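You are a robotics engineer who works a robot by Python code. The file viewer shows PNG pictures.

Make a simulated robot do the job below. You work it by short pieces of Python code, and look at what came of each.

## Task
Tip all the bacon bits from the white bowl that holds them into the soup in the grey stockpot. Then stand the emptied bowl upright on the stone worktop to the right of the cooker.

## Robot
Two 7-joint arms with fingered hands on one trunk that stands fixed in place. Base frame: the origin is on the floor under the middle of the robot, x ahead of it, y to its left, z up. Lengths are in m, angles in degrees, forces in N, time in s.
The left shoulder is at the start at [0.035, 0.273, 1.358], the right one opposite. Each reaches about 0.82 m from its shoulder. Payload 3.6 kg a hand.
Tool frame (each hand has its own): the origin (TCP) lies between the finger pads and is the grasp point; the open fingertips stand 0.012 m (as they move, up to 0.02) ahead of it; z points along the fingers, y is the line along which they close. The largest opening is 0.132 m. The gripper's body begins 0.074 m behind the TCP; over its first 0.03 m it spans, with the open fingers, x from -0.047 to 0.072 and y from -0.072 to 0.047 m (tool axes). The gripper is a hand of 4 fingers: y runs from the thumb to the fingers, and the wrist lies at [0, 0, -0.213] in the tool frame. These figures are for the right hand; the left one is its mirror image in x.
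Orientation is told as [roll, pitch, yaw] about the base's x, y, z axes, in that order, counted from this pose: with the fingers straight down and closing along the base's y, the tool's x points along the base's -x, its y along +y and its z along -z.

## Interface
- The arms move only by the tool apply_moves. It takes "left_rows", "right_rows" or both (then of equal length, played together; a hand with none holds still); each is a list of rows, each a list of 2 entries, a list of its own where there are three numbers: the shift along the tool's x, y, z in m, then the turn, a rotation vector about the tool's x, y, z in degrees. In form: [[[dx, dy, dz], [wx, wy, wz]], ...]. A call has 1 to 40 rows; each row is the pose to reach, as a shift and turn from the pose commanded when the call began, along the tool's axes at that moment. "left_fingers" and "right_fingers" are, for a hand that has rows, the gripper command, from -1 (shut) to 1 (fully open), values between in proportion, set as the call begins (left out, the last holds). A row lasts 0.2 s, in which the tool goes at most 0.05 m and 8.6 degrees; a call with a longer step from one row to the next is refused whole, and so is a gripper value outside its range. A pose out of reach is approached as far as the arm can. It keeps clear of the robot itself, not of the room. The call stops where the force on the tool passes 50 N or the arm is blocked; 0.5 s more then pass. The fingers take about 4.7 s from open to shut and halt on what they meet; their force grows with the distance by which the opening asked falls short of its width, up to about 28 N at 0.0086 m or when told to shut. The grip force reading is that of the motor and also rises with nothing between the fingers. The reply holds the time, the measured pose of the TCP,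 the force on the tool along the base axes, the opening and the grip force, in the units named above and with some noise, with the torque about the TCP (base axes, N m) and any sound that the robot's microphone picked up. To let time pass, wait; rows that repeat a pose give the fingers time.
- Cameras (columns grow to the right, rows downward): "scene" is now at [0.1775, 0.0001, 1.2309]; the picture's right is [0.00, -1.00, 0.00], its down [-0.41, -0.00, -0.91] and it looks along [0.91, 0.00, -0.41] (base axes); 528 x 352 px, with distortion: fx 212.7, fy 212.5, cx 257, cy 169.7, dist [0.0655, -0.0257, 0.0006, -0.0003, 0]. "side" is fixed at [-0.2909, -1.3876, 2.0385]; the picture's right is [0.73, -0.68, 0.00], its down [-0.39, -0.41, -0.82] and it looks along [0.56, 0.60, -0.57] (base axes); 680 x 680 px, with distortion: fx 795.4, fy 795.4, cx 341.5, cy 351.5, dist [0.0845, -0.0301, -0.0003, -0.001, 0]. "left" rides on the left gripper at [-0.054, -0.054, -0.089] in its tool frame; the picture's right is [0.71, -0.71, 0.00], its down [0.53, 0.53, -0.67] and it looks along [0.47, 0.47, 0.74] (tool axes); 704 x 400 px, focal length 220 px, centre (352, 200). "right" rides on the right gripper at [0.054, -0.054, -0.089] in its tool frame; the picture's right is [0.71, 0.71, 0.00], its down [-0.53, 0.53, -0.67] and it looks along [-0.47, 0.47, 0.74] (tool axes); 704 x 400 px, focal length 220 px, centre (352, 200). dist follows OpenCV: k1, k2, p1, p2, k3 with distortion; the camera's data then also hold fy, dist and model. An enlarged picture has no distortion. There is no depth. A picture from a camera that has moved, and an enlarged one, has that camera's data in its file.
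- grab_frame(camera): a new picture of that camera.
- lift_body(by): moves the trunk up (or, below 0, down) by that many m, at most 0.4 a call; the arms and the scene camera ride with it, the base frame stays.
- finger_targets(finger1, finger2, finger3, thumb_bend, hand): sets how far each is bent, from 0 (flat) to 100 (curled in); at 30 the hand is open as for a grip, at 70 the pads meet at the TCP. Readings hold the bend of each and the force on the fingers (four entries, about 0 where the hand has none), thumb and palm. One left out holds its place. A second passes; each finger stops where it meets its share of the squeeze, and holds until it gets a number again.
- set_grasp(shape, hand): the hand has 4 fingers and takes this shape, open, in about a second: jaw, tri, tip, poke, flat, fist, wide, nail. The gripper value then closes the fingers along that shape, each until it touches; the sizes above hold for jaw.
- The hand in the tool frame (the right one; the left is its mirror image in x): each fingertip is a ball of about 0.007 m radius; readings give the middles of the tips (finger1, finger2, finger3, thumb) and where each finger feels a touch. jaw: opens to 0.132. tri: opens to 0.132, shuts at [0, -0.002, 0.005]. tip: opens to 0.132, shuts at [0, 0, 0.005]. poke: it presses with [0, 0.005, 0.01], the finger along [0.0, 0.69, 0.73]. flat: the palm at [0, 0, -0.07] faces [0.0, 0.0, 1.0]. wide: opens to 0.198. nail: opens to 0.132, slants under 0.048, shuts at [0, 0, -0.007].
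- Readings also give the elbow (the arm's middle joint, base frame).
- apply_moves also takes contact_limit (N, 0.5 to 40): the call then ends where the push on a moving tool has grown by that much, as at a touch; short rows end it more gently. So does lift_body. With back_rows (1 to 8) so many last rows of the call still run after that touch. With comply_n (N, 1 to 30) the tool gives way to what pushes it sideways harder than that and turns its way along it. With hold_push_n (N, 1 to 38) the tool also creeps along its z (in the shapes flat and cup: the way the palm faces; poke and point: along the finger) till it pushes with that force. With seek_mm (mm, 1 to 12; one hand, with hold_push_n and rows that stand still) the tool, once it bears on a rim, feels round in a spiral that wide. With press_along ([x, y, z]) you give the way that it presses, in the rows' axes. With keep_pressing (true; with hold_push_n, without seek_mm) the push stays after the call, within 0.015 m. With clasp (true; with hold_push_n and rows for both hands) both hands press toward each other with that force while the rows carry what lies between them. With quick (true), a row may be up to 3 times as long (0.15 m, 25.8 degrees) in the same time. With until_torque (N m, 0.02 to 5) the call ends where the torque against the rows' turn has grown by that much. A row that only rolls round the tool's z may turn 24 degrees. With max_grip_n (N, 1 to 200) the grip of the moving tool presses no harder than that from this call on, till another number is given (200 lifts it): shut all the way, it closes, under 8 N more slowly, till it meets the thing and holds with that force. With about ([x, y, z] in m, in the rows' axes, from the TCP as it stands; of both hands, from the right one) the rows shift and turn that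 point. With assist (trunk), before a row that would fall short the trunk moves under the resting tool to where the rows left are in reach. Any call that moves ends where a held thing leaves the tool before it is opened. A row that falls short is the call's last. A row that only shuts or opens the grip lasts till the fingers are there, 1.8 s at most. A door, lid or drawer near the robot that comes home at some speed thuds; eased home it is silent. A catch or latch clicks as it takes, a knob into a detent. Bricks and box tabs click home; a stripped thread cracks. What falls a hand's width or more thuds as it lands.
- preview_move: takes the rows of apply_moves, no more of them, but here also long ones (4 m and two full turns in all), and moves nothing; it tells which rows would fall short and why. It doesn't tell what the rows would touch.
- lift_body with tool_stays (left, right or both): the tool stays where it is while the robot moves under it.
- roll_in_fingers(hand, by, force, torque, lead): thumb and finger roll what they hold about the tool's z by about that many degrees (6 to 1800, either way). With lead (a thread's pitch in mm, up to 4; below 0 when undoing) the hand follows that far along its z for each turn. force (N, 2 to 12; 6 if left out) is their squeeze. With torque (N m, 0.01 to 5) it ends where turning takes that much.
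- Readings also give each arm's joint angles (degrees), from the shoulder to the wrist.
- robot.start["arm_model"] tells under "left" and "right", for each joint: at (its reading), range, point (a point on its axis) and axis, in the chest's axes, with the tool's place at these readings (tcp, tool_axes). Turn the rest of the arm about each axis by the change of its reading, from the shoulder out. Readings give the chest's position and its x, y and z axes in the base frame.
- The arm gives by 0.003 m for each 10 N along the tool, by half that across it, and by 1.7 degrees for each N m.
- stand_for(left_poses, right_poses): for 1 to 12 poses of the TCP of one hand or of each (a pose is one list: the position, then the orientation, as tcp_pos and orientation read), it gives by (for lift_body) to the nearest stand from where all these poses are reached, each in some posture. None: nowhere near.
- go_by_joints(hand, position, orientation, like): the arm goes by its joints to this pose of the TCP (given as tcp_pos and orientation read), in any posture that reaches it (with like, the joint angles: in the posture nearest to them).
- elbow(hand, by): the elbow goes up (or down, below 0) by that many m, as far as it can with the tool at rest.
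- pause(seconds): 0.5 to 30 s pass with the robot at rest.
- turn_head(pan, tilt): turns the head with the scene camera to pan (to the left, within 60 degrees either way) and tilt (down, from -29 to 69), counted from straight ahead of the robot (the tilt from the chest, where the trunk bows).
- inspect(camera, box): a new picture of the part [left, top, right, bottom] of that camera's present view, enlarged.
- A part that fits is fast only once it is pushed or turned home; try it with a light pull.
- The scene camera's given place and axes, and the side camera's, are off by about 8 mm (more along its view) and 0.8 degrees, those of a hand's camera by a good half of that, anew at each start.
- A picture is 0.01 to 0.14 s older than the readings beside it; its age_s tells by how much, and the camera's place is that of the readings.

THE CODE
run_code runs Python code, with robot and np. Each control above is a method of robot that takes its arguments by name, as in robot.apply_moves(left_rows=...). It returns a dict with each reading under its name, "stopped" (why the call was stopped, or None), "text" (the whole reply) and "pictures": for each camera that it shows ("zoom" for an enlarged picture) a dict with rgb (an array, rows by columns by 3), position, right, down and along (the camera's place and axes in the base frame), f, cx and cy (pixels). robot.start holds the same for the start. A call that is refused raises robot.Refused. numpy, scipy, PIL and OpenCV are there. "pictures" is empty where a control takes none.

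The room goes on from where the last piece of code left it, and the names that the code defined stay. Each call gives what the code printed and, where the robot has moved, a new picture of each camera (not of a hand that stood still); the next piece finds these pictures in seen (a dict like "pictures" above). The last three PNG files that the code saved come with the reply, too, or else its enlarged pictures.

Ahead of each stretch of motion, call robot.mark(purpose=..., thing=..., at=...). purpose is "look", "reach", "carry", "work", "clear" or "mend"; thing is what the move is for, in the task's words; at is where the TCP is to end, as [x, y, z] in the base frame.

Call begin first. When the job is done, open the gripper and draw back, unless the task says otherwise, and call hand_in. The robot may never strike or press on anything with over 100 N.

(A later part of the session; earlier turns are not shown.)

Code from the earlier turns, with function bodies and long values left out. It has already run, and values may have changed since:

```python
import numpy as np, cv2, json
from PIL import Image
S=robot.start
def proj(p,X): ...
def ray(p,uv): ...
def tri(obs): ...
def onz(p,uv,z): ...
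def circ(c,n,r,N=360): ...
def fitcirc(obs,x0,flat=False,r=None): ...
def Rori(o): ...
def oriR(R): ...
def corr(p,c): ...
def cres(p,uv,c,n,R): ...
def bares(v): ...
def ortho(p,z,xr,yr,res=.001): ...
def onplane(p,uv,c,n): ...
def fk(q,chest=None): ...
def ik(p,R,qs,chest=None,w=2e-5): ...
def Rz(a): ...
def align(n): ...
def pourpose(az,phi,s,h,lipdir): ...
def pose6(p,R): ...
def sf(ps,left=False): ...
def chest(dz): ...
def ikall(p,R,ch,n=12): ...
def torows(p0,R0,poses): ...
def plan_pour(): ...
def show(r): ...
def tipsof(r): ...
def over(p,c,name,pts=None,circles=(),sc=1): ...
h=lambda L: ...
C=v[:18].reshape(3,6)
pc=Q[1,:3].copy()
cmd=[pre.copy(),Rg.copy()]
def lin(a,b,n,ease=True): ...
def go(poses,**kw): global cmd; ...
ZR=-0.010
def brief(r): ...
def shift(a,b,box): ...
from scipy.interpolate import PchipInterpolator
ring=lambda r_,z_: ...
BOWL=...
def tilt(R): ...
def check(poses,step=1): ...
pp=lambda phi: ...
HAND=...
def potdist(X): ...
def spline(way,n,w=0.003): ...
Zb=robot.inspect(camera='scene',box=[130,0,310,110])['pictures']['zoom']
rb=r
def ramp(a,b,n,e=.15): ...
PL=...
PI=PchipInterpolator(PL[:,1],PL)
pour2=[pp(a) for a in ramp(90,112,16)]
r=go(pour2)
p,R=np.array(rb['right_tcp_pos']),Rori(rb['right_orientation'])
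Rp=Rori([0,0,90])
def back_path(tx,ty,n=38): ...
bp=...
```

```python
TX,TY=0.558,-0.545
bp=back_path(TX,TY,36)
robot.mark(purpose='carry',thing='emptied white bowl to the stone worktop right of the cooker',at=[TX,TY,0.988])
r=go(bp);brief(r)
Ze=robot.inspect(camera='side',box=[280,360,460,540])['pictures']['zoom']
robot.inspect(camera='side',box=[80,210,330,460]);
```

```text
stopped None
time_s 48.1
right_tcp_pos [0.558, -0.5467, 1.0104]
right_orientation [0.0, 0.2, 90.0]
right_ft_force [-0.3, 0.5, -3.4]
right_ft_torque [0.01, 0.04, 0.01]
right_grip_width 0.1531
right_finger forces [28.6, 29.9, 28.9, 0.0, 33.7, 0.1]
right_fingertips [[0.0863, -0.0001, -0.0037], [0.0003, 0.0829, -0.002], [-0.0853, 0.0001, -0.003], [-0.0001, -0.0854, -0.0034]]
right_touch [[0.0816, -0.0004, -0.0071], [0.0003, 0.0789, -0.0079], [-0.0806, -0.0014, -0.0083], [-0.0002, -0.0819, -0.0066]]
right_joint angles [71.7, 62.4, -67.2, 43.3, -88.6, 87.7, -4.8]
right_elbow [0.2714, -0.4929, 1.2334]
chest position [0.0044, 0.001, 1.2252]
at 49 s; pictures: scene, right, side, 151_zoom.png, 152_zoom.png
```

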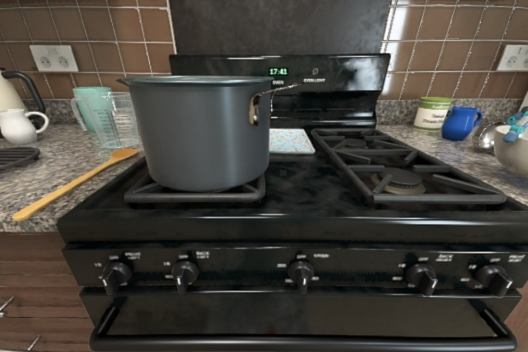

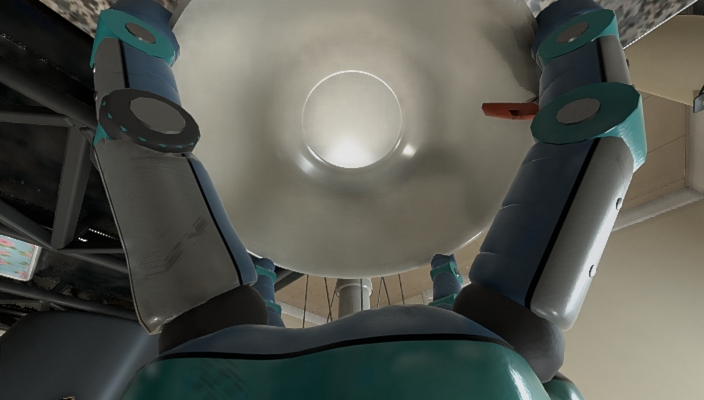

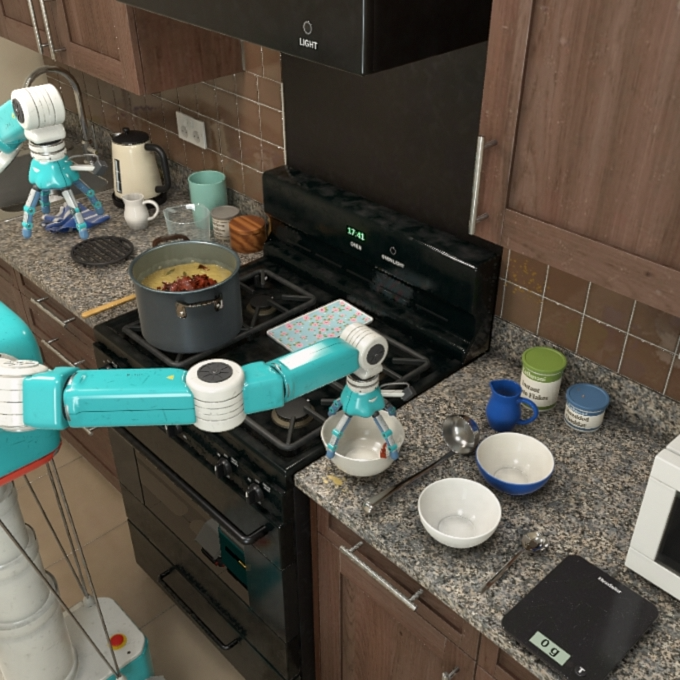

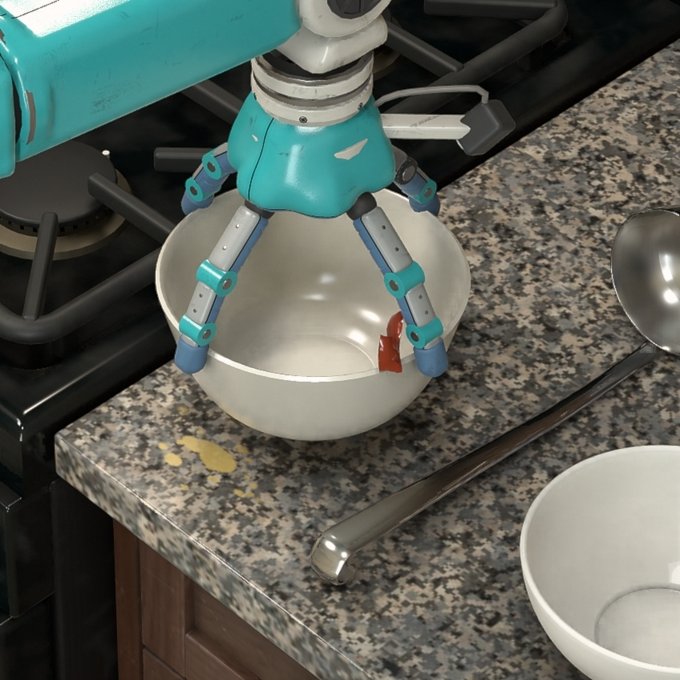

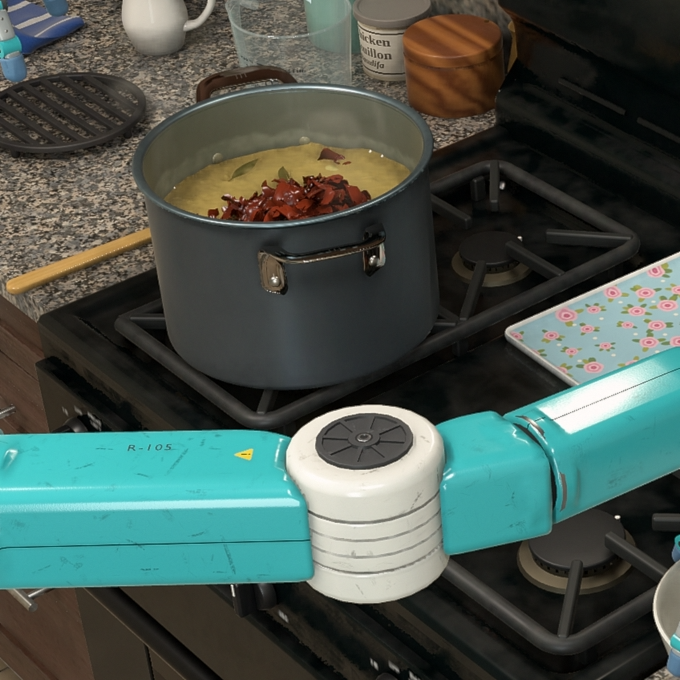

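```python
rh=r
Zf=robot.inspect(camera='side',box=[330,390,430,490])['pictures']['zoom']
Zg=robot.inspect(camera='right',box=[420,40,620,180])['pictures']['zoom']
H2=robot.grab_frame(camera='right')['pictures']['right']
p,R=np.array(r['right_tcp_pos']),Rori(r['right_orientation'])
for a,b in (((485,110),(399,315)),((530,111),(390,345)),((530,111),(390,365))):
    X,e=tri([(corr(seen['right'],C[2]),a),(corr(Ze,C[1]),b)]);print((R.T@(X-p)).round(3),e)
```

```text
[ 0.057 -0.003 -0.016] [np.float64(0.0021), np.float64(0.0021)]
[ 0.067  0.012 -0.011] [np.float64(0.0008), np.float64(0.0008)]
[ 0.07   0.017 -0.003] [np.float64(0.0021), np.float64(0.0021)]
at 53 s; pictures: 154_zoom.png, 155_zoom.png
```

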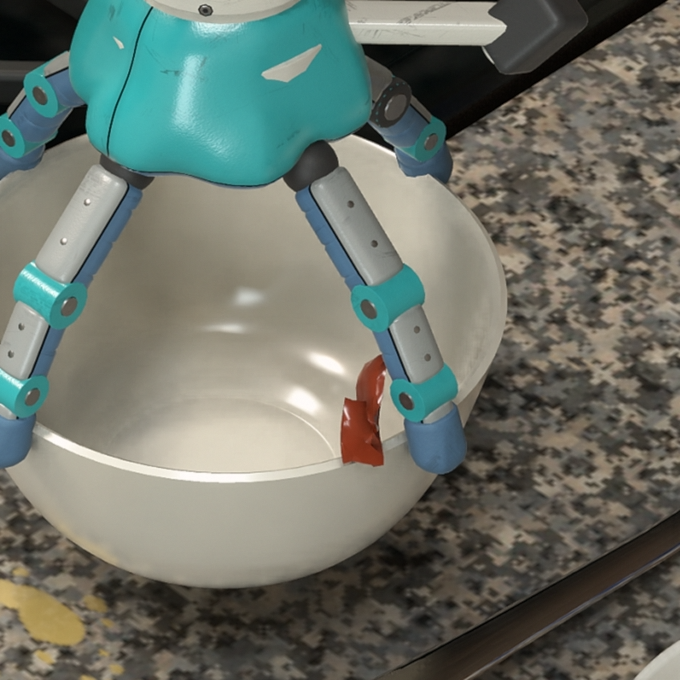

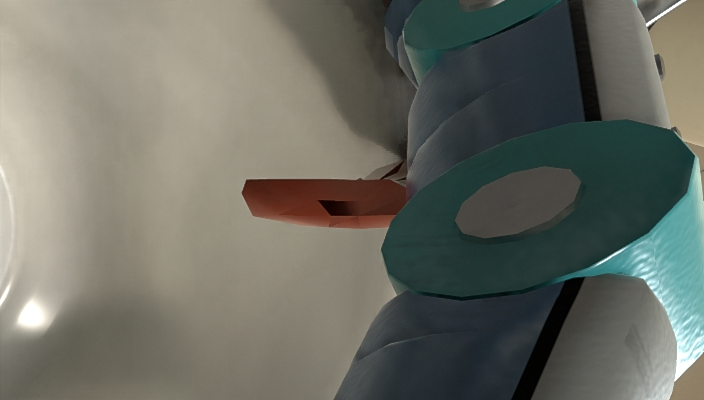

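```python
robot.mark(purpose='look',thing='bacon bit left at the rim of the white bowl',at=cmd[0].round(3).tolist())
r=robot.turn_head(pan=-22,tilt=6)
G=robot.grab_frame(camera='scene')['pictures']['scene']
u=proj(corr(G,C[0]),p+R@np.array([0.06,0.008,-0.012]))[0];print(u)
Zh=robot.inspect(camera='scene',box=[int(u[0]-42),int(u[1]-30),int(u[0]+42),int(u[1]+30)])['pictures']['zoom']
Image.fromarray(cv2.resize(Zh['rgb'],None,fx=2,fy=2,interpolation=cv2.INTER_CUBIC)).save('a.png')
```

```text
[399.74666002 195.41384457]
at 55 s; pictures: scene, side, a.png
```

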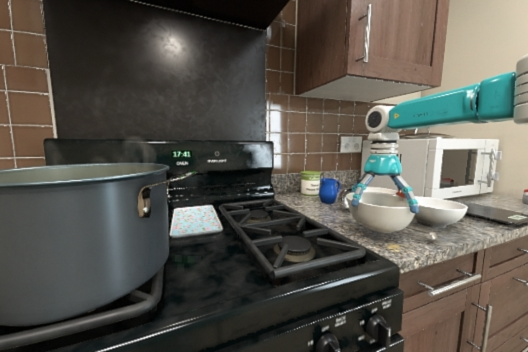

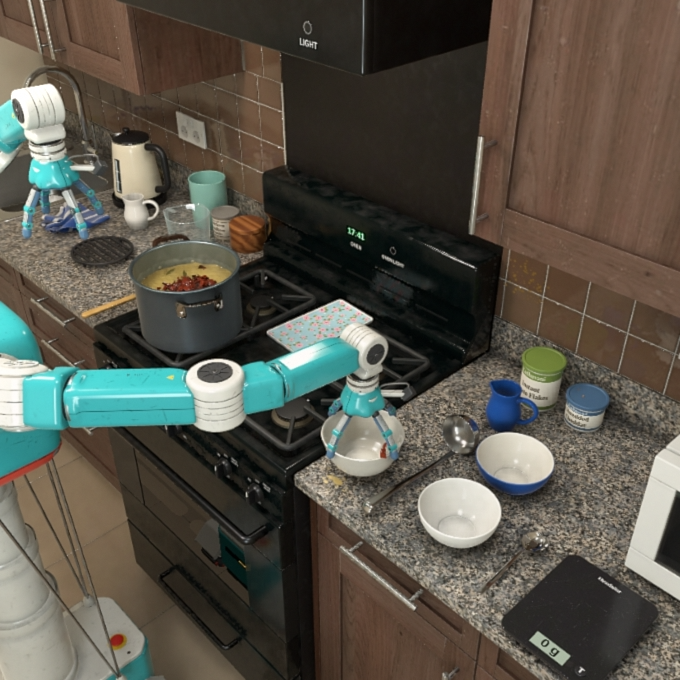

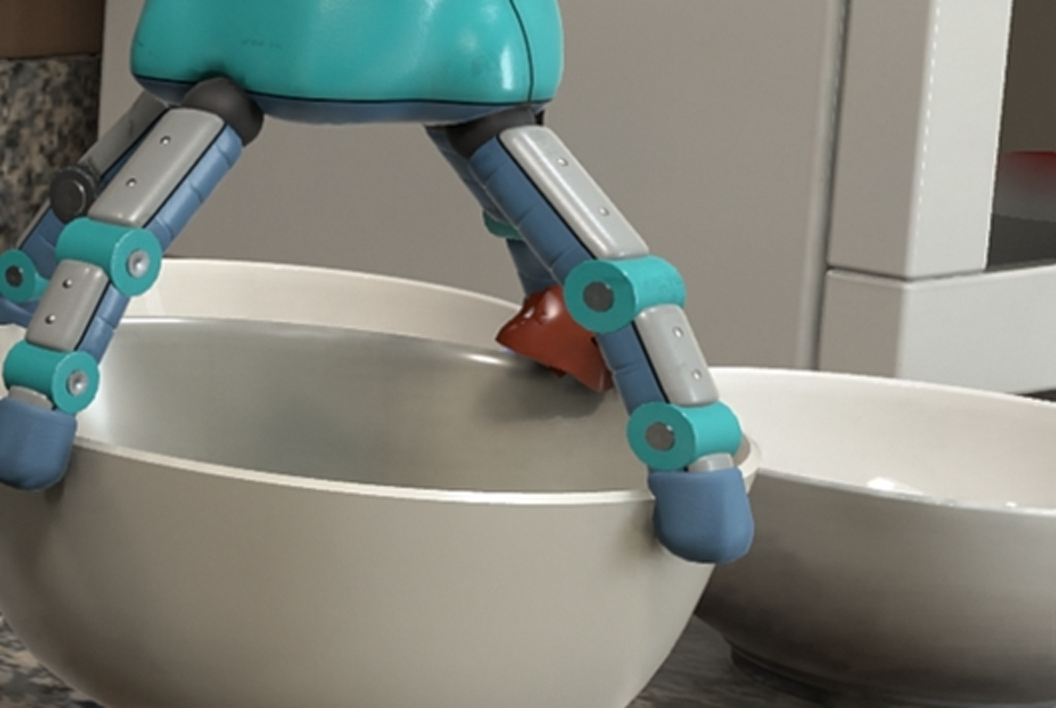

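```python
def tilt(R):return np.degrees(np.arccos(np.clip(-R[2,2],-1,1)))
def pp2(phi,roll=0):
    p,R=pp(phi);az=np.radians(PI(phi)[0]);side=np.array([np.sin(az),-np.cos(az),0])
    return p+side*0.028+[0,0,0.005],R@Rz(-roll)
again=spline([tuple(cmd),(np.array([0.54,-0.47,1.08]),align(np.array([-.06,0,.9982]))@Rp),(np.array([0.54,-0.24,1.205]),align(np.array([-.2,-.03,.9793]))@Rp),(np.array([0.55,-0.05,1.238]),pourpose(-138,18,0,0,(1,1))[1]),pp2(32),pp2(60)],36,w=.004)
check(again,3)
rest=[pp2(a,max(0,a-100)*1.9) for a in range(70,119,8)];check(rest)
print([ (R.T@[0,0,-1]).round(2) for p,R in rest[-1:]],[(p+R@np.array([.068,.008,-.015])-pc).round(3) for p,R in rest])
pv=robot.preview_move(right_rows=torows(*cmd,again[::2]+again[-1:]+rest))['text'];print(pv)
ok=pv.startswith('every') and min(min(potdist(p+BOWL@R.T),potdist(p+HAND@R.T)) for p,R in again)>0.025
if ok:
    robot.mark(purpose='mend',thing='last bacon bit into the soup in the grey stockpot',at=rest[-1][0].round(3).tolist())
    r=go(again);brief(r)
```

```text
0 [ 0.558 -0.544  1.011] tilt 0 lip [-0.098 -0.699 -0.096] bowl 0.375 hand 0.361 step 0.002 0.1
3 [ 0.551 -0.524  1.032] tilt 1 lip [-0.104 -0.679 -0.076] bowl 0.353 hand 0.339 step 0.014 0.5
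6 [ 0.54  -0.477  1.075] tilt 3 lip [-0.115 -0.632 -0.036] bowl 0.306 hand 0.292 step 0.025 0.8
9 [ 0.54  -0.402  1.127] tilt 6 lip [-0.116 -0.557  0.013] bowl 0.233 hand 0.218 step 0.031 1.1
12 [ 0.54  -0.32   1.174] tilt 10 lip [-0.116 -0.475  0.057] bowl 0.162 hand 0.150 step 0.032 1.0
15 [ 0.54  -0.235  1.206] tilt 12 lip [-0.116 -0.39   0.086] bowl 0.096 hand 0.109 step 0.030 0.6
18 [ 0.543 -0.146  1.227] tilt 14 lip [-0.114 -0.299  0.102] bowl 0.046 hand 0.124 step 0.031 2.0
21 [ 0.55  -0.056  1.238] tilt 18 lip [-0.108 -0.207  0.106] bowl 0.041 hand 0.104 step 0.030 2.0
24 [0.562 0.043 1.234] tilt 23 lip [-0.092 -0.109  0.095] bowl 0.052 hand 0.092 step 0.035 2.4
27 [0.579 0.118 1.226] tilt 32 lip [-0.068 -0.035  0.076] bowl 0.065 hand 0.076 step 0.018 3.7
30 [0.59  0.142 1.221] tilt 46 lip [-0.046 -0.007  0.052] bowl 0.048 hand 0.059 step 0.006 5.5
33 [0.595 0.148 1.217] tilt 58 lip [-0.031  0.006  0.037] bowl 0.042 hand 0.050 step 0.002 2.9
35 [0.596 0.148 1.216] tilt 60 lip [-0.028  0.008  0.035] bowl 0.042 hand 0.049 step 0.000 0.6
0 [0.593 0.148 1.219] tilt 70 lip [-0.022  0.018  0.03 ] bowl 0.045 hand 0.046 step 0.725 71.8
1 [0.59  0.146 1.223] tilt 78 lip [-0.02   0.023  0.03 ] bowl 0.052 hand 0.046 step 0.006 8.4
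2 [0.586 0.141 1.226] tilt 86 lip [-0.019  0.028  0.03 ] bowl 0.058 hand 0.047 step 0.007 8.3
3 [0.581 0.132 1.229] tilt 94 lip [-0.019  0.03   0.031] bowl 0.062 hand 0.041 step 0.010 8.4
4 [0.577 0.122 1.237] tilt 102 lip [-0.015  0.028  0.039] bowl 0.069 hand 0.020 step 0.014 9.0
5 [0.572 0.108 1.261] tilt 110 lip [0.004 0.018 0.069] bowl 0.090 hand 0.016 step 0.028 16.9
6 [0.568 0.091 1.285] tilt 118 lip [0.018 0.003 0.105] bowl 0.114 hand 0.015 step 0.030 16.6
[array([ 0.17,  0.87, -0.47])] [array([0.017, 0.001, 0.056]), array([0.019, 0.006, 0.057]), array([0.019, 0.008, 0.057]), array([0.019, 0.008, 0.057]), array([0.02 , 0.005, 0.067]), array([ 0.028, -0.008,  0.104]), array([ 0.031, -0.027,  0.142])]
every row is in reach
right fingertips at the last pose, as now bent (base frame): [[0.65, 0.073, 1.269], [0.562, 0.131, 1.212], [0.484, 0.103, 1.298], [0.572, 0.046, 1.358]]
stopped None
time_s 64.0
right_tcp_pos [0.5964, 0.1471, 1.2168]
right_orientation [-51.0, -37.6, 122.0]
right_ft_force [0.5, -0.4, -3.3]
right_ft_torque [-0.1, 0.05, 0.0]
right_grip_width 0.153
right_finger forces [29.3, 30.8, 28.4, 0.1, 33.3, 0.0]
right_fingertips [[0.0863, -0.0001, -0.0037], [0.0003, 0.0829, -0.002], [-0.0853, 0.0001, -0.003], [-0.0001, -0.0854, -0.0034]]
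right_touch [[0.0823, -0.0004, -0.007], [0.0, 0.079, -0.008], [-0.0808, -0.0009, -0.0073], [0.0003, -0.0814, -0.0069]]
right_joint angles [92.1, 18.7, -59.6, 66.4, -102.6, 43.3, 54.8]
right_elbow [0.3572, -0.2537, 1.2622]
chest position [0.0045, 0.0012, 1.2253]
at 64 s; pictures: scene, right, side
```

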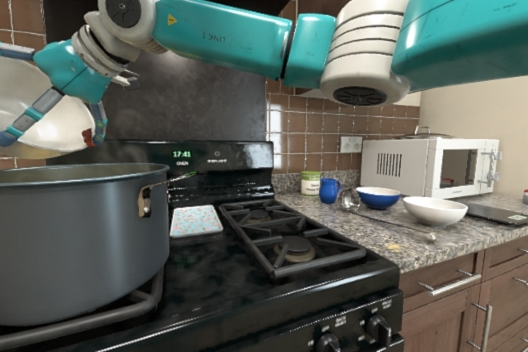

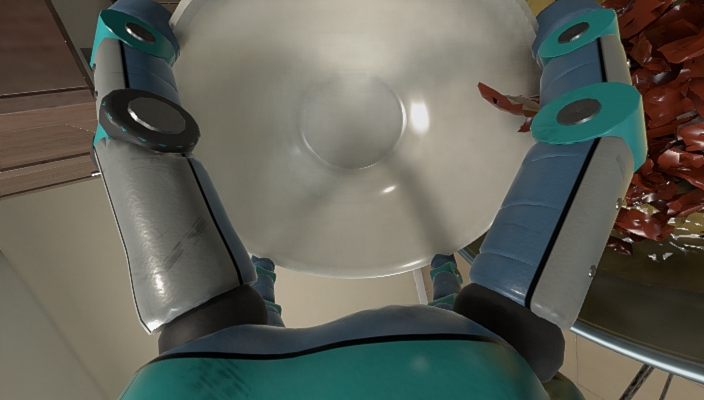

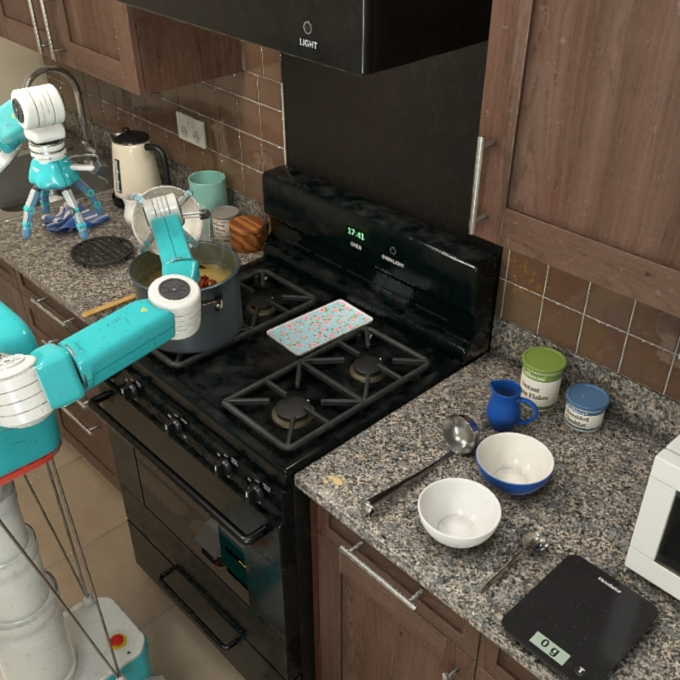

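```python
robot.inspect(camera='scene',box=[40,95,140,170])
tip2=spline([tuple(cmd),pp2(75),pp2(90),pp2(100,0),pp2(106,6),pp2(112,17),pp2(118,35)],22,w=.006)
check(tip2,2)
if min(potdist(p+HAND@R.T) for p,R in tip2)>0.008:
    r=go(tip2);brief(r)
    robot.inspect(camera='scene',box=[0,20,200,190])
```

```text
0 [0.596 0.148 1.217] tilt 60 lip [-0.028  0.008  0.035] bowl 0.042 hand 0.049 step 0.000 0.5
2 [0.595 0.148 1.218] tilt 64 lip [-0.025  0.011  0.033] bowl 0.044 hand 0.048 step 0.001 2.5
4 [0.592 0.147 1.221] tilt 72 lip [-0.022  0.018  0.031] bowl 0.048 hand 0.047 step 0.002 4.5
6 [0.589 0.144 1.224] tilt 81 lip [-0.019  0.026  0.029] bowl 0.053 hand 0.046 step 0.003 4.8
8 [0.584 0.137 1.227] tilt 90 lip [-0.018  0.029  0.03 ] bowl 0.060 hand 0.047 step 0.005 4.8
10 [0.578 0.126 1.233] tilt 99 lip [-0.019  0.03   0.035] bowl 0.066 hand 0.026 step 0.007 4.6
12 [0.575 0.115 1.248] tilt 106 lip [-0.012  0.026  0.051] bowl 0.078 hand 0.017 step 0.010 5.0
14 [0.572 0.107 1.263] tilt 111 lip [-0.003  0.021  0.069] bowl 0.091 hand 0.015 step 0.008 4.7
16 [0.57  0.1   1.274] tilt 114 lip [0.007 0.013 0.085] bowl 0.102 hand 0.015 step 0.007 4.7
18 [0.568 0.094 1.282] tilt 117 lip [0.015 0.006 0.098] bowl 0.110 hand 0.015 step 0.004 3.4
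20 [0.568 0.092 1.285] tilt 118 lip [0.019 0.003 0.104] bowl 0.113 hand 0.015 step 0.001 1.5
21 [0.568 0.091 1.285] tilt 118 lip [0.019 0.002 0.105] bowl 0.114 hand 0.015 step 0.000 0.5
stopped None
time_s 69.1
right_tcp_pos [0.5661, 0.0928, 1.2849]
right_orientation [-118.3, -9.2, 169.6]
right_ft_force [0.0, 0.2, -3.6]
right_ft_torque [-0.07, 0.04, 0.02]
right_grip_width 0.153
right_finger forces [28.8, 30.8, 28.9, 0.0, 33.1, 0.1]
right_fingertips [[0.0863, -0.0001, -0.0037], [0.0003, 0.0829, -0.002], [-0.0853, 0.0001, -0.003], [-0.0001, -0.0854, -0.0034]]
right_touch [[0.0823, -0.0015, -0.0069], [-0.0004, 0.0786, -0.0081], [-0.0806, -0.0007, -0.0078], [0.0009, -0.0816, -0.0074]]
right_joint angles [54.8, -1.1, -12.7, 73.0, -65.7, 36.2, -64.0]
right_elbow [0.2922, -0.2238, 1.0628]
chest position [0.0044, 0.0012, 1.2253]
at 69 s; pictures: scene, right, side, 164_zoom.png, 166_zoom.png
```

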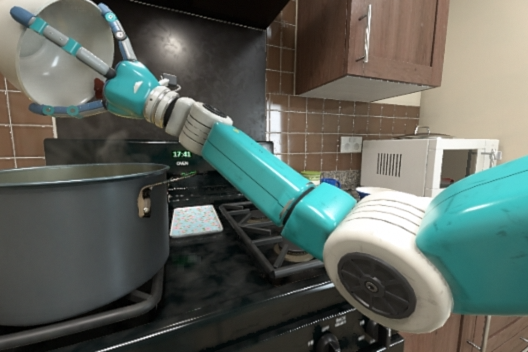

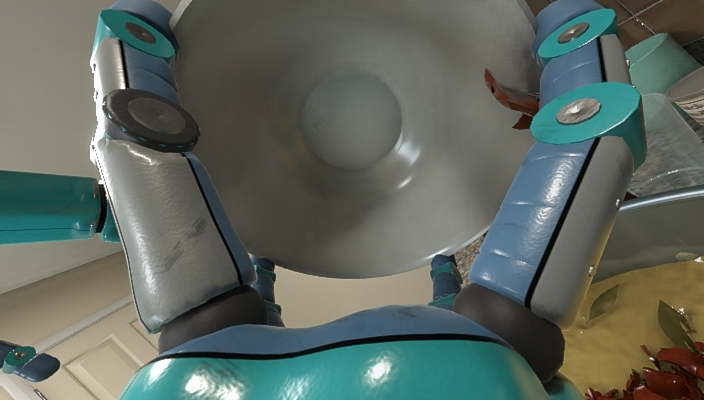

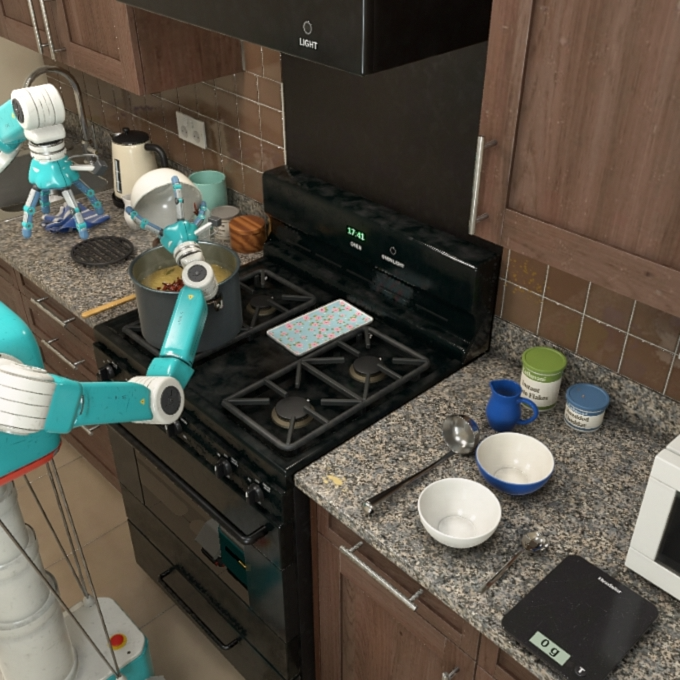

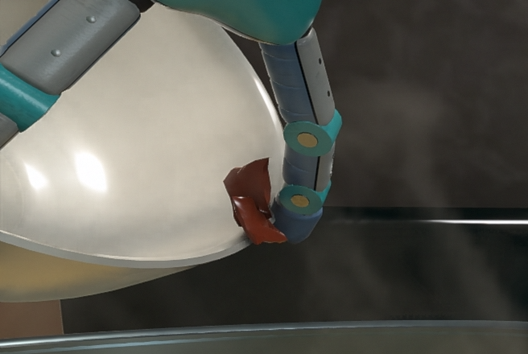

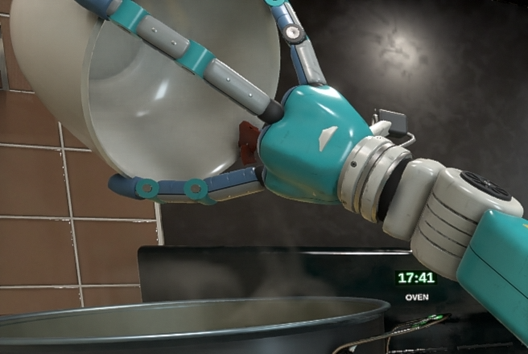

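```python
r=go(lin(cmd,pp2(122,42),5),max_grip_n=10);brief(r);print(r['right_finger_force'])
robot.inspect(camera='scene',box=[0,10,200,190]);robot.inspect(camera='right',box=[420,20,620,160]);
```

```text
stopped None
time_s 70.9
right_tcp_pos [0.5654, 0.0829, 1.2974]
right_orientation [-121.9, -2.7, 166.6]
right_ft_force [0.9, 0.4, -3.2]
right_ft_torque [-0.1, 0.03, -0.01]
right_grip_width 0.1577
right_finger forces [12.5, 12.8, 12.0, 0.0, 14.9, 0.0]
right_fingertips [[0.0872, -0.0005, -0.0048], [-0.0004, 0.085, -0.0023], [-0.0861, 0.0002, -0.0031], [-0.0002, -0.0871, -0.0029]]
right_touch [[0.0827, -0.0021, -0.0079], [0.0005, 0.0794, -0.0081], [-0.0813, -0.0007, -0.0082], [-0.0002, -0.0817, -0.0082]]
right_joint angles [54.0, -3.6, -8.9, 73.2, -64.4, 38.2, -74.4]
right_elbow [0.2907, -0.2128, 1.0559]
chest position [0.0044, 0.0015, 1.2253]
9.7
at 71 s; pictures: scene, right, side, 169_zoom.png, 170_zoom.png
```

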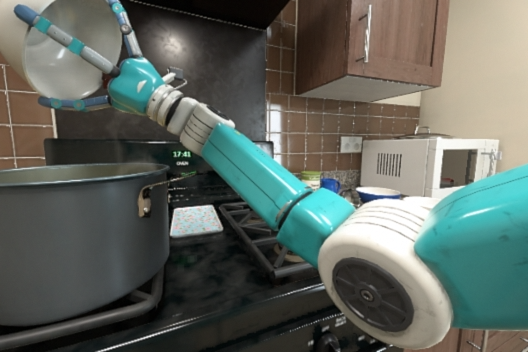

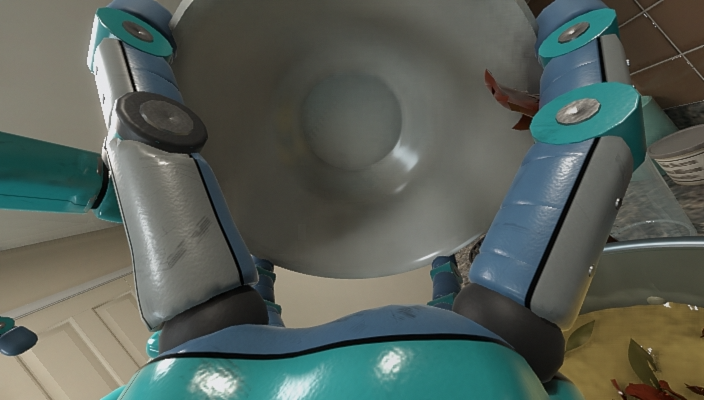

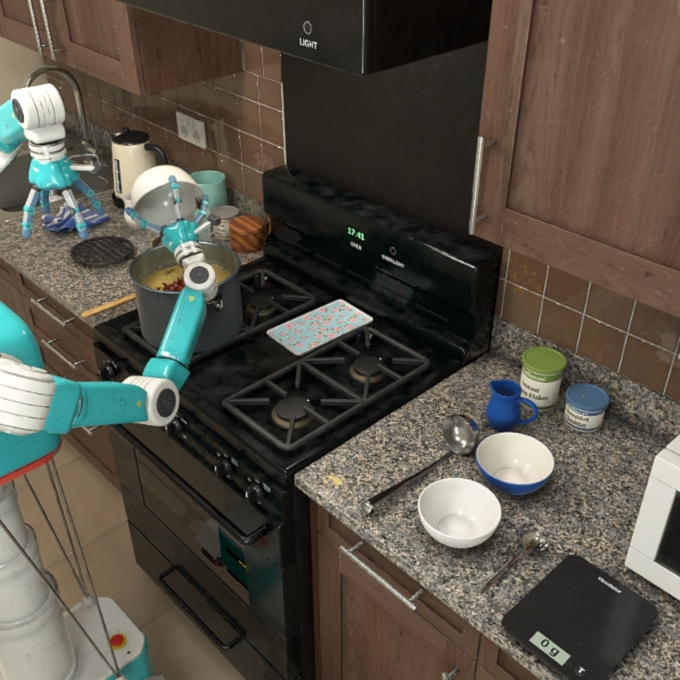

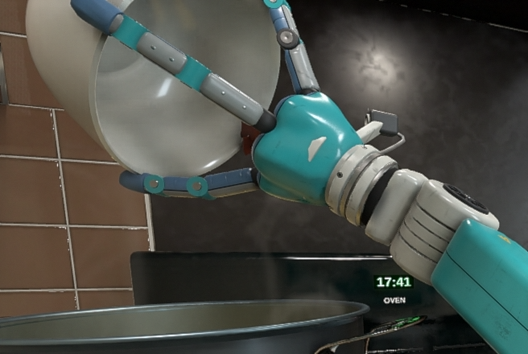

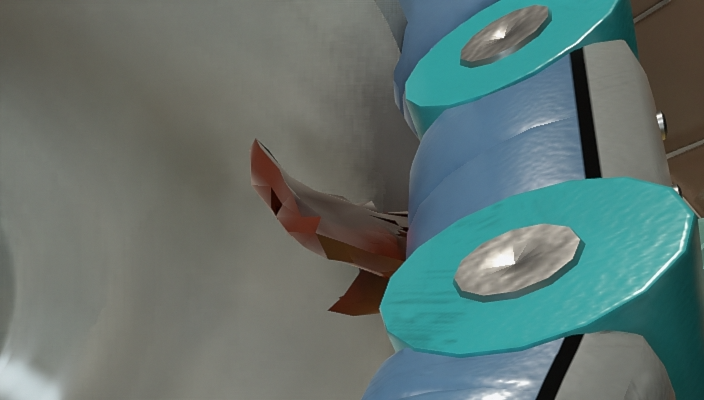

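```python
pb_,Rb_=cmd[0].copy(),cmd[1].copy()
r=go(lin(cmd,(pb_+[0,0,.085],Rb_),5),max_grip_n=200,right_fingers=-1);brief(r)
if not r['stopped'] and min(np.array(r['right_finger forces'])[[0,1,2,4]])>20:
    r=go([(pb_+[0,0,z_],Rb_) for z_ in (.01,.085,.01,.085,.01,.01)],quick=True);brief(r);print([k for k in r if k not in S])
robot.inspect(camera='scene',box=[0,0,200,190]);robot.inspect(camera='right',box=[420,20,620,160]);robot.inspect(camera='side',box=[120,155,255,300]);
```

```text
stopped None
time_s 72.4
right_tcp_pos [0.5654, 0.0817, 1.3826]
right_orientation [-121.9, -2.8, 166.7]
right_ft_force [0.2, 0.4, -3.2]
right_ft_torque [-0.07, 0.01, 0.0]
right_grip_width 0.1532
right_finger forces [27.7, 29.2, 28.1, 0.0, 32.4, 0.1]
right_fingertips [[0.0857, -0.0004, -0.0038], [0.0, 0.083, -0.0025], [-0.0851, 0.0, -0.0027], [0.0006, -0.0862, -0.0029]]
right_touch [[0.0821, -0.0001, -0.0057], [0.0004, 0.08, -0.0067], [-0.0812, -0.0001, -0.0072], [-0.0003, -0.0816, -0.0058]]
right_joint angles [63.9, 1.9, -11.3, 74.4, -66.9, 31.3, -61.4]
right_elbow [0.3208, -0.2268, 1.1072]
chest position [0.0044, 0.0013, 1.2253]
stopped None
time_s 74.1
right_tcp_pos [0.565, 0.0821, 1.3066]
right_orientation [-121.9, -2.7, 166.6]
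right_ft_force [-0.2, 0.7, -3.3]
right_ft_torque [-0.08, -0.01, 0.0]
right_grip_width 0.1531
right_finger forces [28.0, 29.8, 28.2, 0.0, 32.6, 0.0]
right_fingertips [[0.0857, -0.0004, -0.0038], [0.0, 0.083, -0.0025], [-0.0851, 0.0, -0.0027], [0.0006, -0.0862, -0.0029]]
right_touch [[0.0825, -0.0011, -0.0062], [0.0003, 0.0794, -0.0071], [-0.0811, -0.001, -0.0067], [0.0, -0.082, -0.0056]]
right_joint angles [55.0, -3.1, -8.9, 73.5, -65.0, 37.5, -72.7]
right_elbow [0.2916, -0.2164, 1.0614]
chest position [0.0017, -0.0, 1.2265]
['right_touch', "right joints allow a turn about the tool's z of"]
at 75 s; pictures: scene, right, side, 174_zoom.png, 175_zoom.png, 176_zoom.png
```

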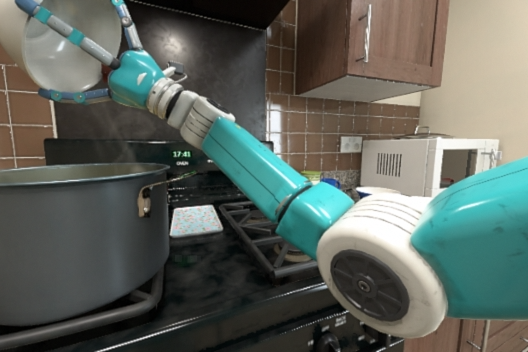

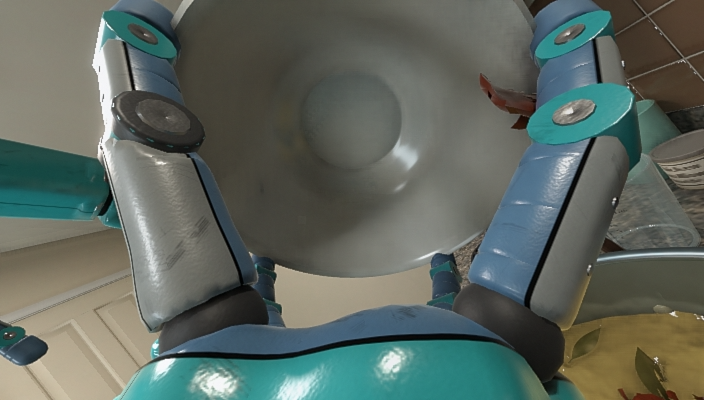

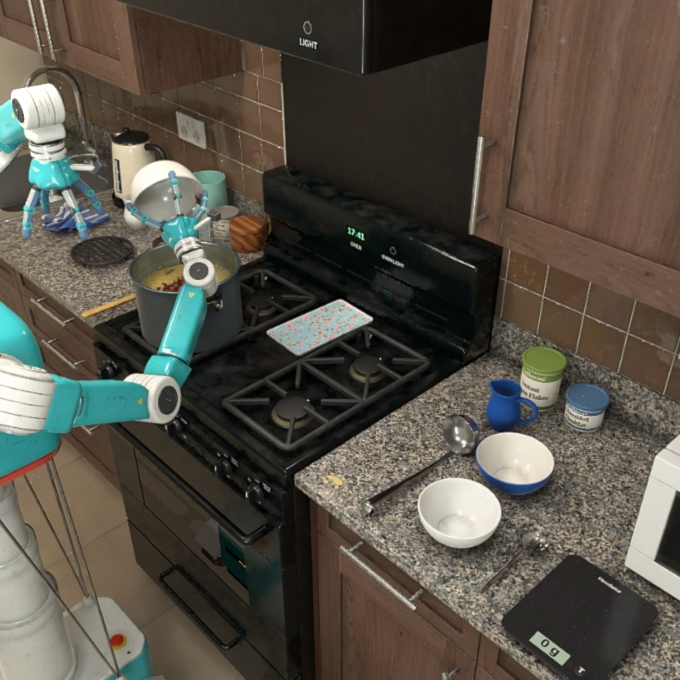

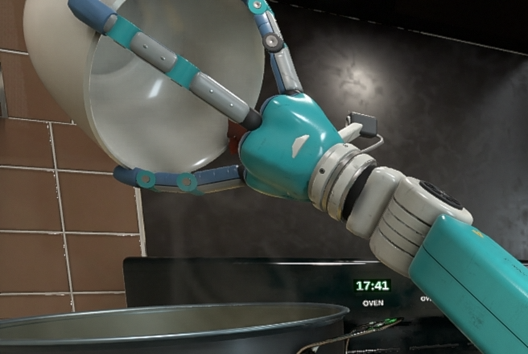

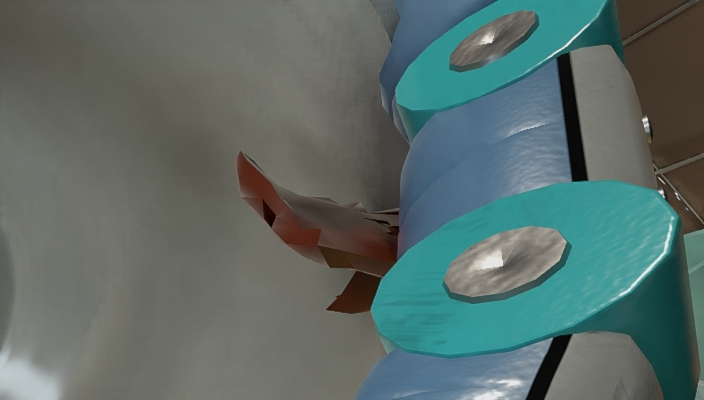

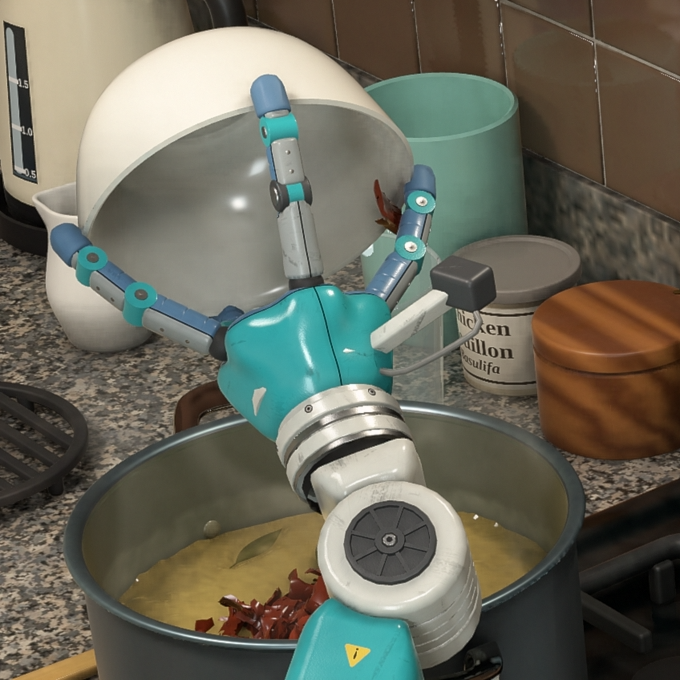

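```python
tp,tR=pp2(129,45);tp=tp+[0,0,.008]
seg=lin(cmd,(tp,tR),4);check(seg);print((tp+tR@np.array([.07,.01,-.012])-pc).round(3))
r=go(seg);print(r['stopped'],r['right_bend'],r['right_ft_force'],r['right_finger forces'])
if not r['stopped']:
    r=robot.finger_targets(finger1=10,finger3=10,hand='right');brief(r);print(r['right_bend'],r['right_shape'],[k for k in r if k not in S])
robot.inspect(camera='right',box=[420,20,620,160]);robot.inspect(camera='side',box=[120,150,265,305]);
```

```text
0 [0.564 0.08  1.308] tilt 123 lip [ 0.024 -0.01   0.136] bowl 0.137 hand 0.021 step 0.003 1.2
1 [0.563 0.074 1.313] tilt 125 lip [ 0.024 -0.014  0.142] bowl 0.143 hand 0.018 step 0.008 2.6
2 [0.561 0.068 1.317] tilt 128 lip [ 0.024 -0.018  0.149] bowl 0.148 hand 0.016 step 0.008 2.6
3 [0.561 0.066 1.32 ] tilt 129 lip [ 0.024 -0.021  0.152] bowl 0.151 hand 0.015 step 0.003 1.2
[ 0.029 -0.054  0.187]
None [17.0, 20.0, 18.0, 15.0] [-0.8, -0.6, -3.2] [28.4, 29.6, 29.3, 0.1, 32.4, 0.0]
stopped None
time_s 81.4
right_tcp_pos [0.561, 0.0654, 1.3197]
right_orientation [-129.0, -0.1, 165.2]
right_ft_force [1.0, -0.2, -3.6]
right_mean force [-0.16, 0.0, -3.29]
right_ft_torque [-0.07, 0.02, -0.02]
right_grip_width 0.1105
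right_finger forces [0.0, 33.2, 0.1, 0.0, 29.9, 0.0]
right_fingertips [[0.0914, 0.0004, -0.0065], [0.0004, 0.0842, -0.0019], [-0.0911, 0.0006, -0.0071], [0.0004, -0.0848, -0.0027]]
right_touch [None, [0.0002, 0.0801, -0.0078], None, [-0.0003, -0.0813, -0.0057]]
right_joint angles [53.6, -6.9, -3.7, 73.7, -61.1, 40.6, -82.0]
right_elbow [0.2807, -0.1982, 1.0547]
chest position [0.0029, 0.0003, 1.2243]
[11.0, 19.0, 12.0, 16.0] fingers ['left_mean force', 'right_mean force', 'right_touch']
at 82 s; pictures: scene, right, side, 180_zoom.png, 181_zoom.png
```

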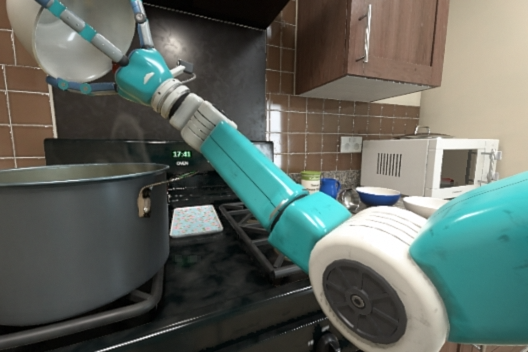

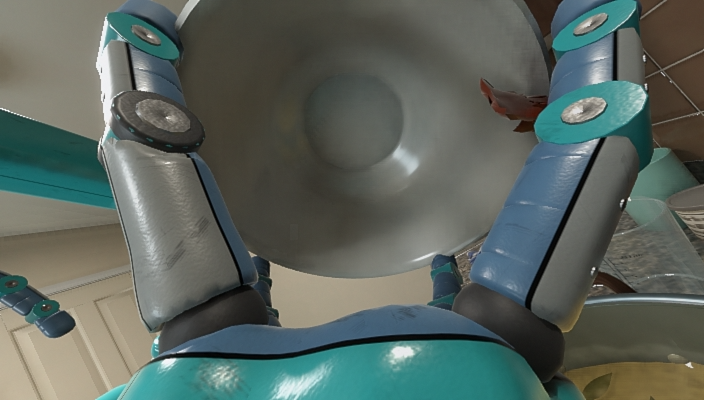

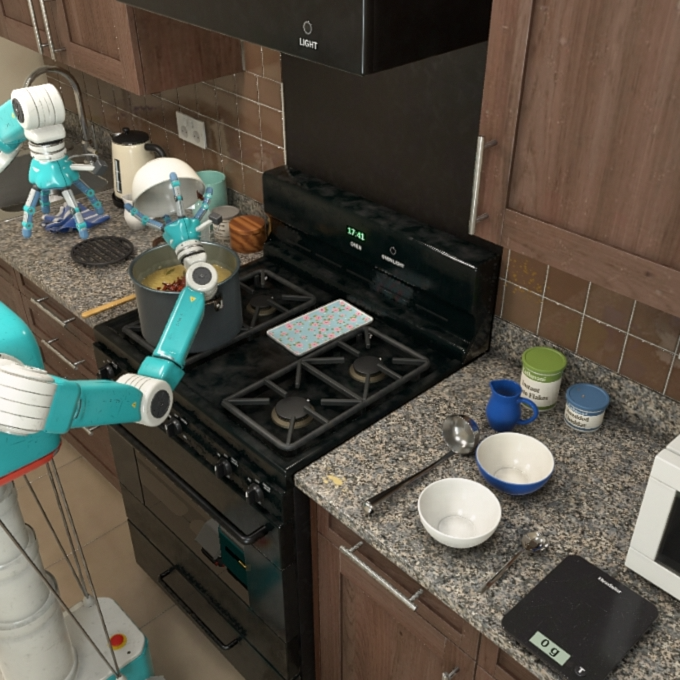

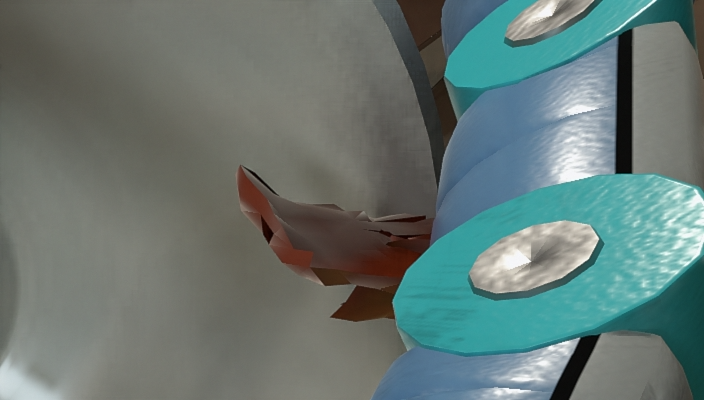

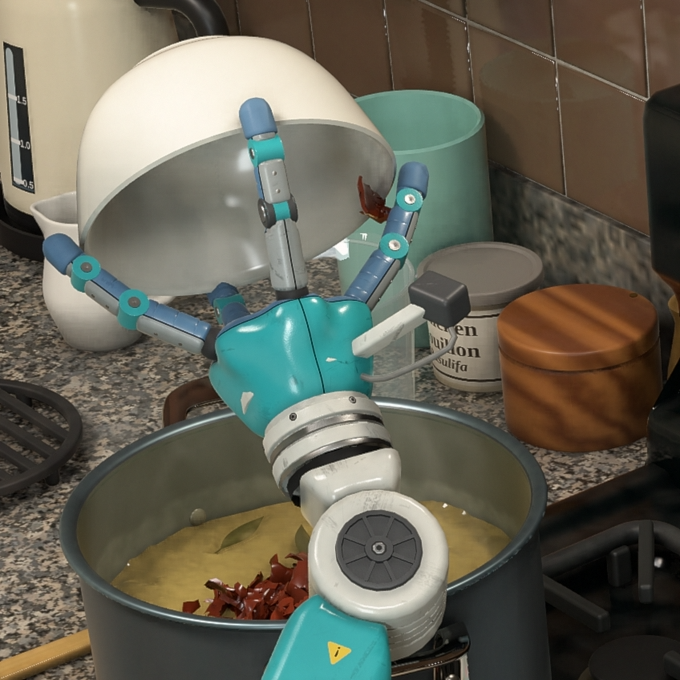

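```python
Zi=robot.inspect(camera='side',box=[150,150,250,250])['pictures']['zoom']
Zj=robot.inspect(camera='right',box=[465,60,580,145])['pictures']['zoom']
Zk=robot.inspect(camera='scene',box=[70,20,170,100])['pictures']['zoom']
Image.fromarray(cv2.resize(Zi['rgb'][200:420,250:470],None,fx=4,fy=4,interpolation=cv2.INTER_CUBIC)).save('a.png')
Image.fromarray(Zj['rgb']).save('b.png');Image.fromarray(Zk['rgb']).save('c.png')
```

```text
at 83 s; pictures: a.png, b.png, c.png
```

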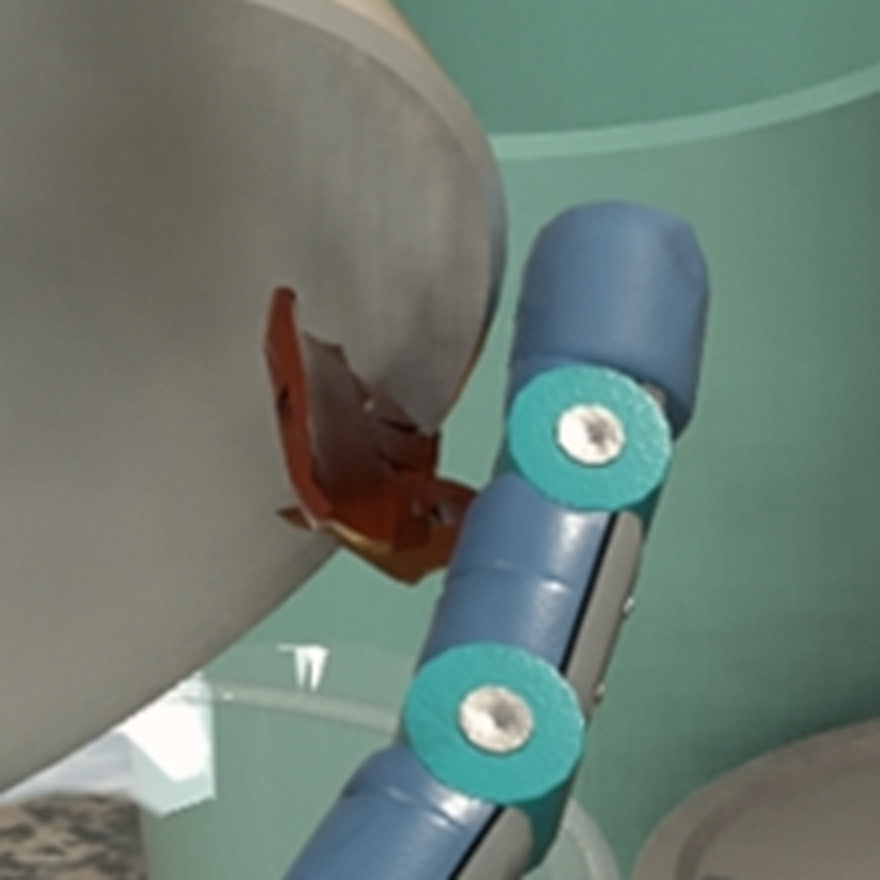

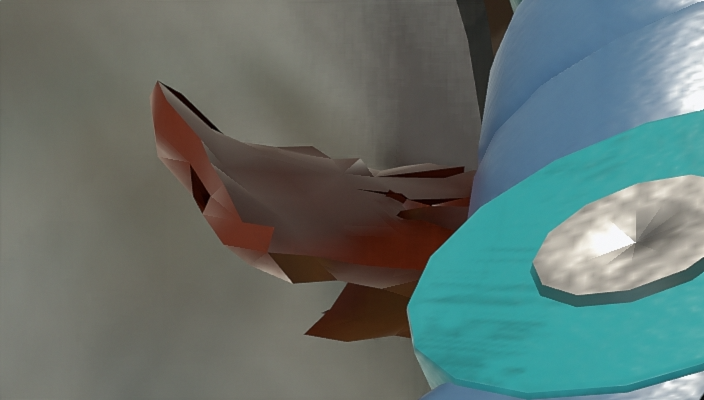

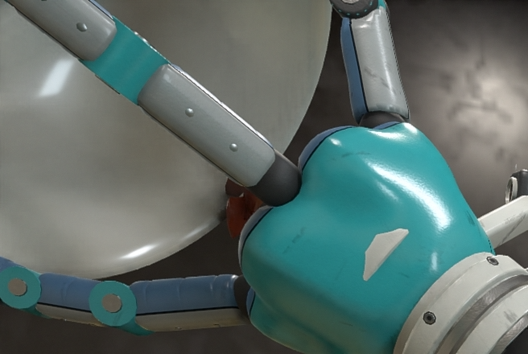

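```python
r=robot.finger_targets(finger1=0,hand='right');brief(r);print(r['right_bend'])
def looks():
    global Zi,Zj
    Zi=robot.inspect(camera='side',box=[150,150,250,250])['pictures']['zoom']
    Zj=robot.inspect(camera='right',box=[465,60,600,160])['pictures']['zoom']
    Image.fromarray(cv2.resize(Zi['rgb'][200:420,250:470],None,fx=4,fy=4,interpolation=cv2.INTER_CUBIC)).save('a.png')
    Image.fromarray(Zj['rgb']).save('b.png')
looks()
```

```text
stopped None
time_s 83.6
right_tcp_pos [0.561, 0.0655, 1.3197]
right_orientation [-129.0, -0.1, 165.2]
right_ft_force [0.5, 0.1, -3.3]
right_mean force [-0.2, -0.04, -3.02]
right_ft_torque [-0.06, 0.04, 0.04]
right_grip_width 0.1157
right_finger forces [0.0, 33.3, 0.0, 0.1, 30.1, 0.1]
right_fingertips [[0.099, 0.0, -0.012], [0.0004, 0.0842, -0.0019], [-0.0911, 0.0006, -0.0071], [0.0004, -0.0848, -0.0027]]
right_touch [None, [-0.0003, 0.0796, -0.0074], None, [-0.0004, -0.0807, -0.0056]]
right_joint angles [53.6, -6.9, -3.7, 73.7, -61.1, 40.6, -82.0]
right_elbow [0.2807, -0.1982, 1.0547]
chest position [0.0029, 0.0003, 1.2243]
[0.0, 19.0, 12.0, 16.0]
at 84 s; pictures: scene, right, side, a.png, b.png
```

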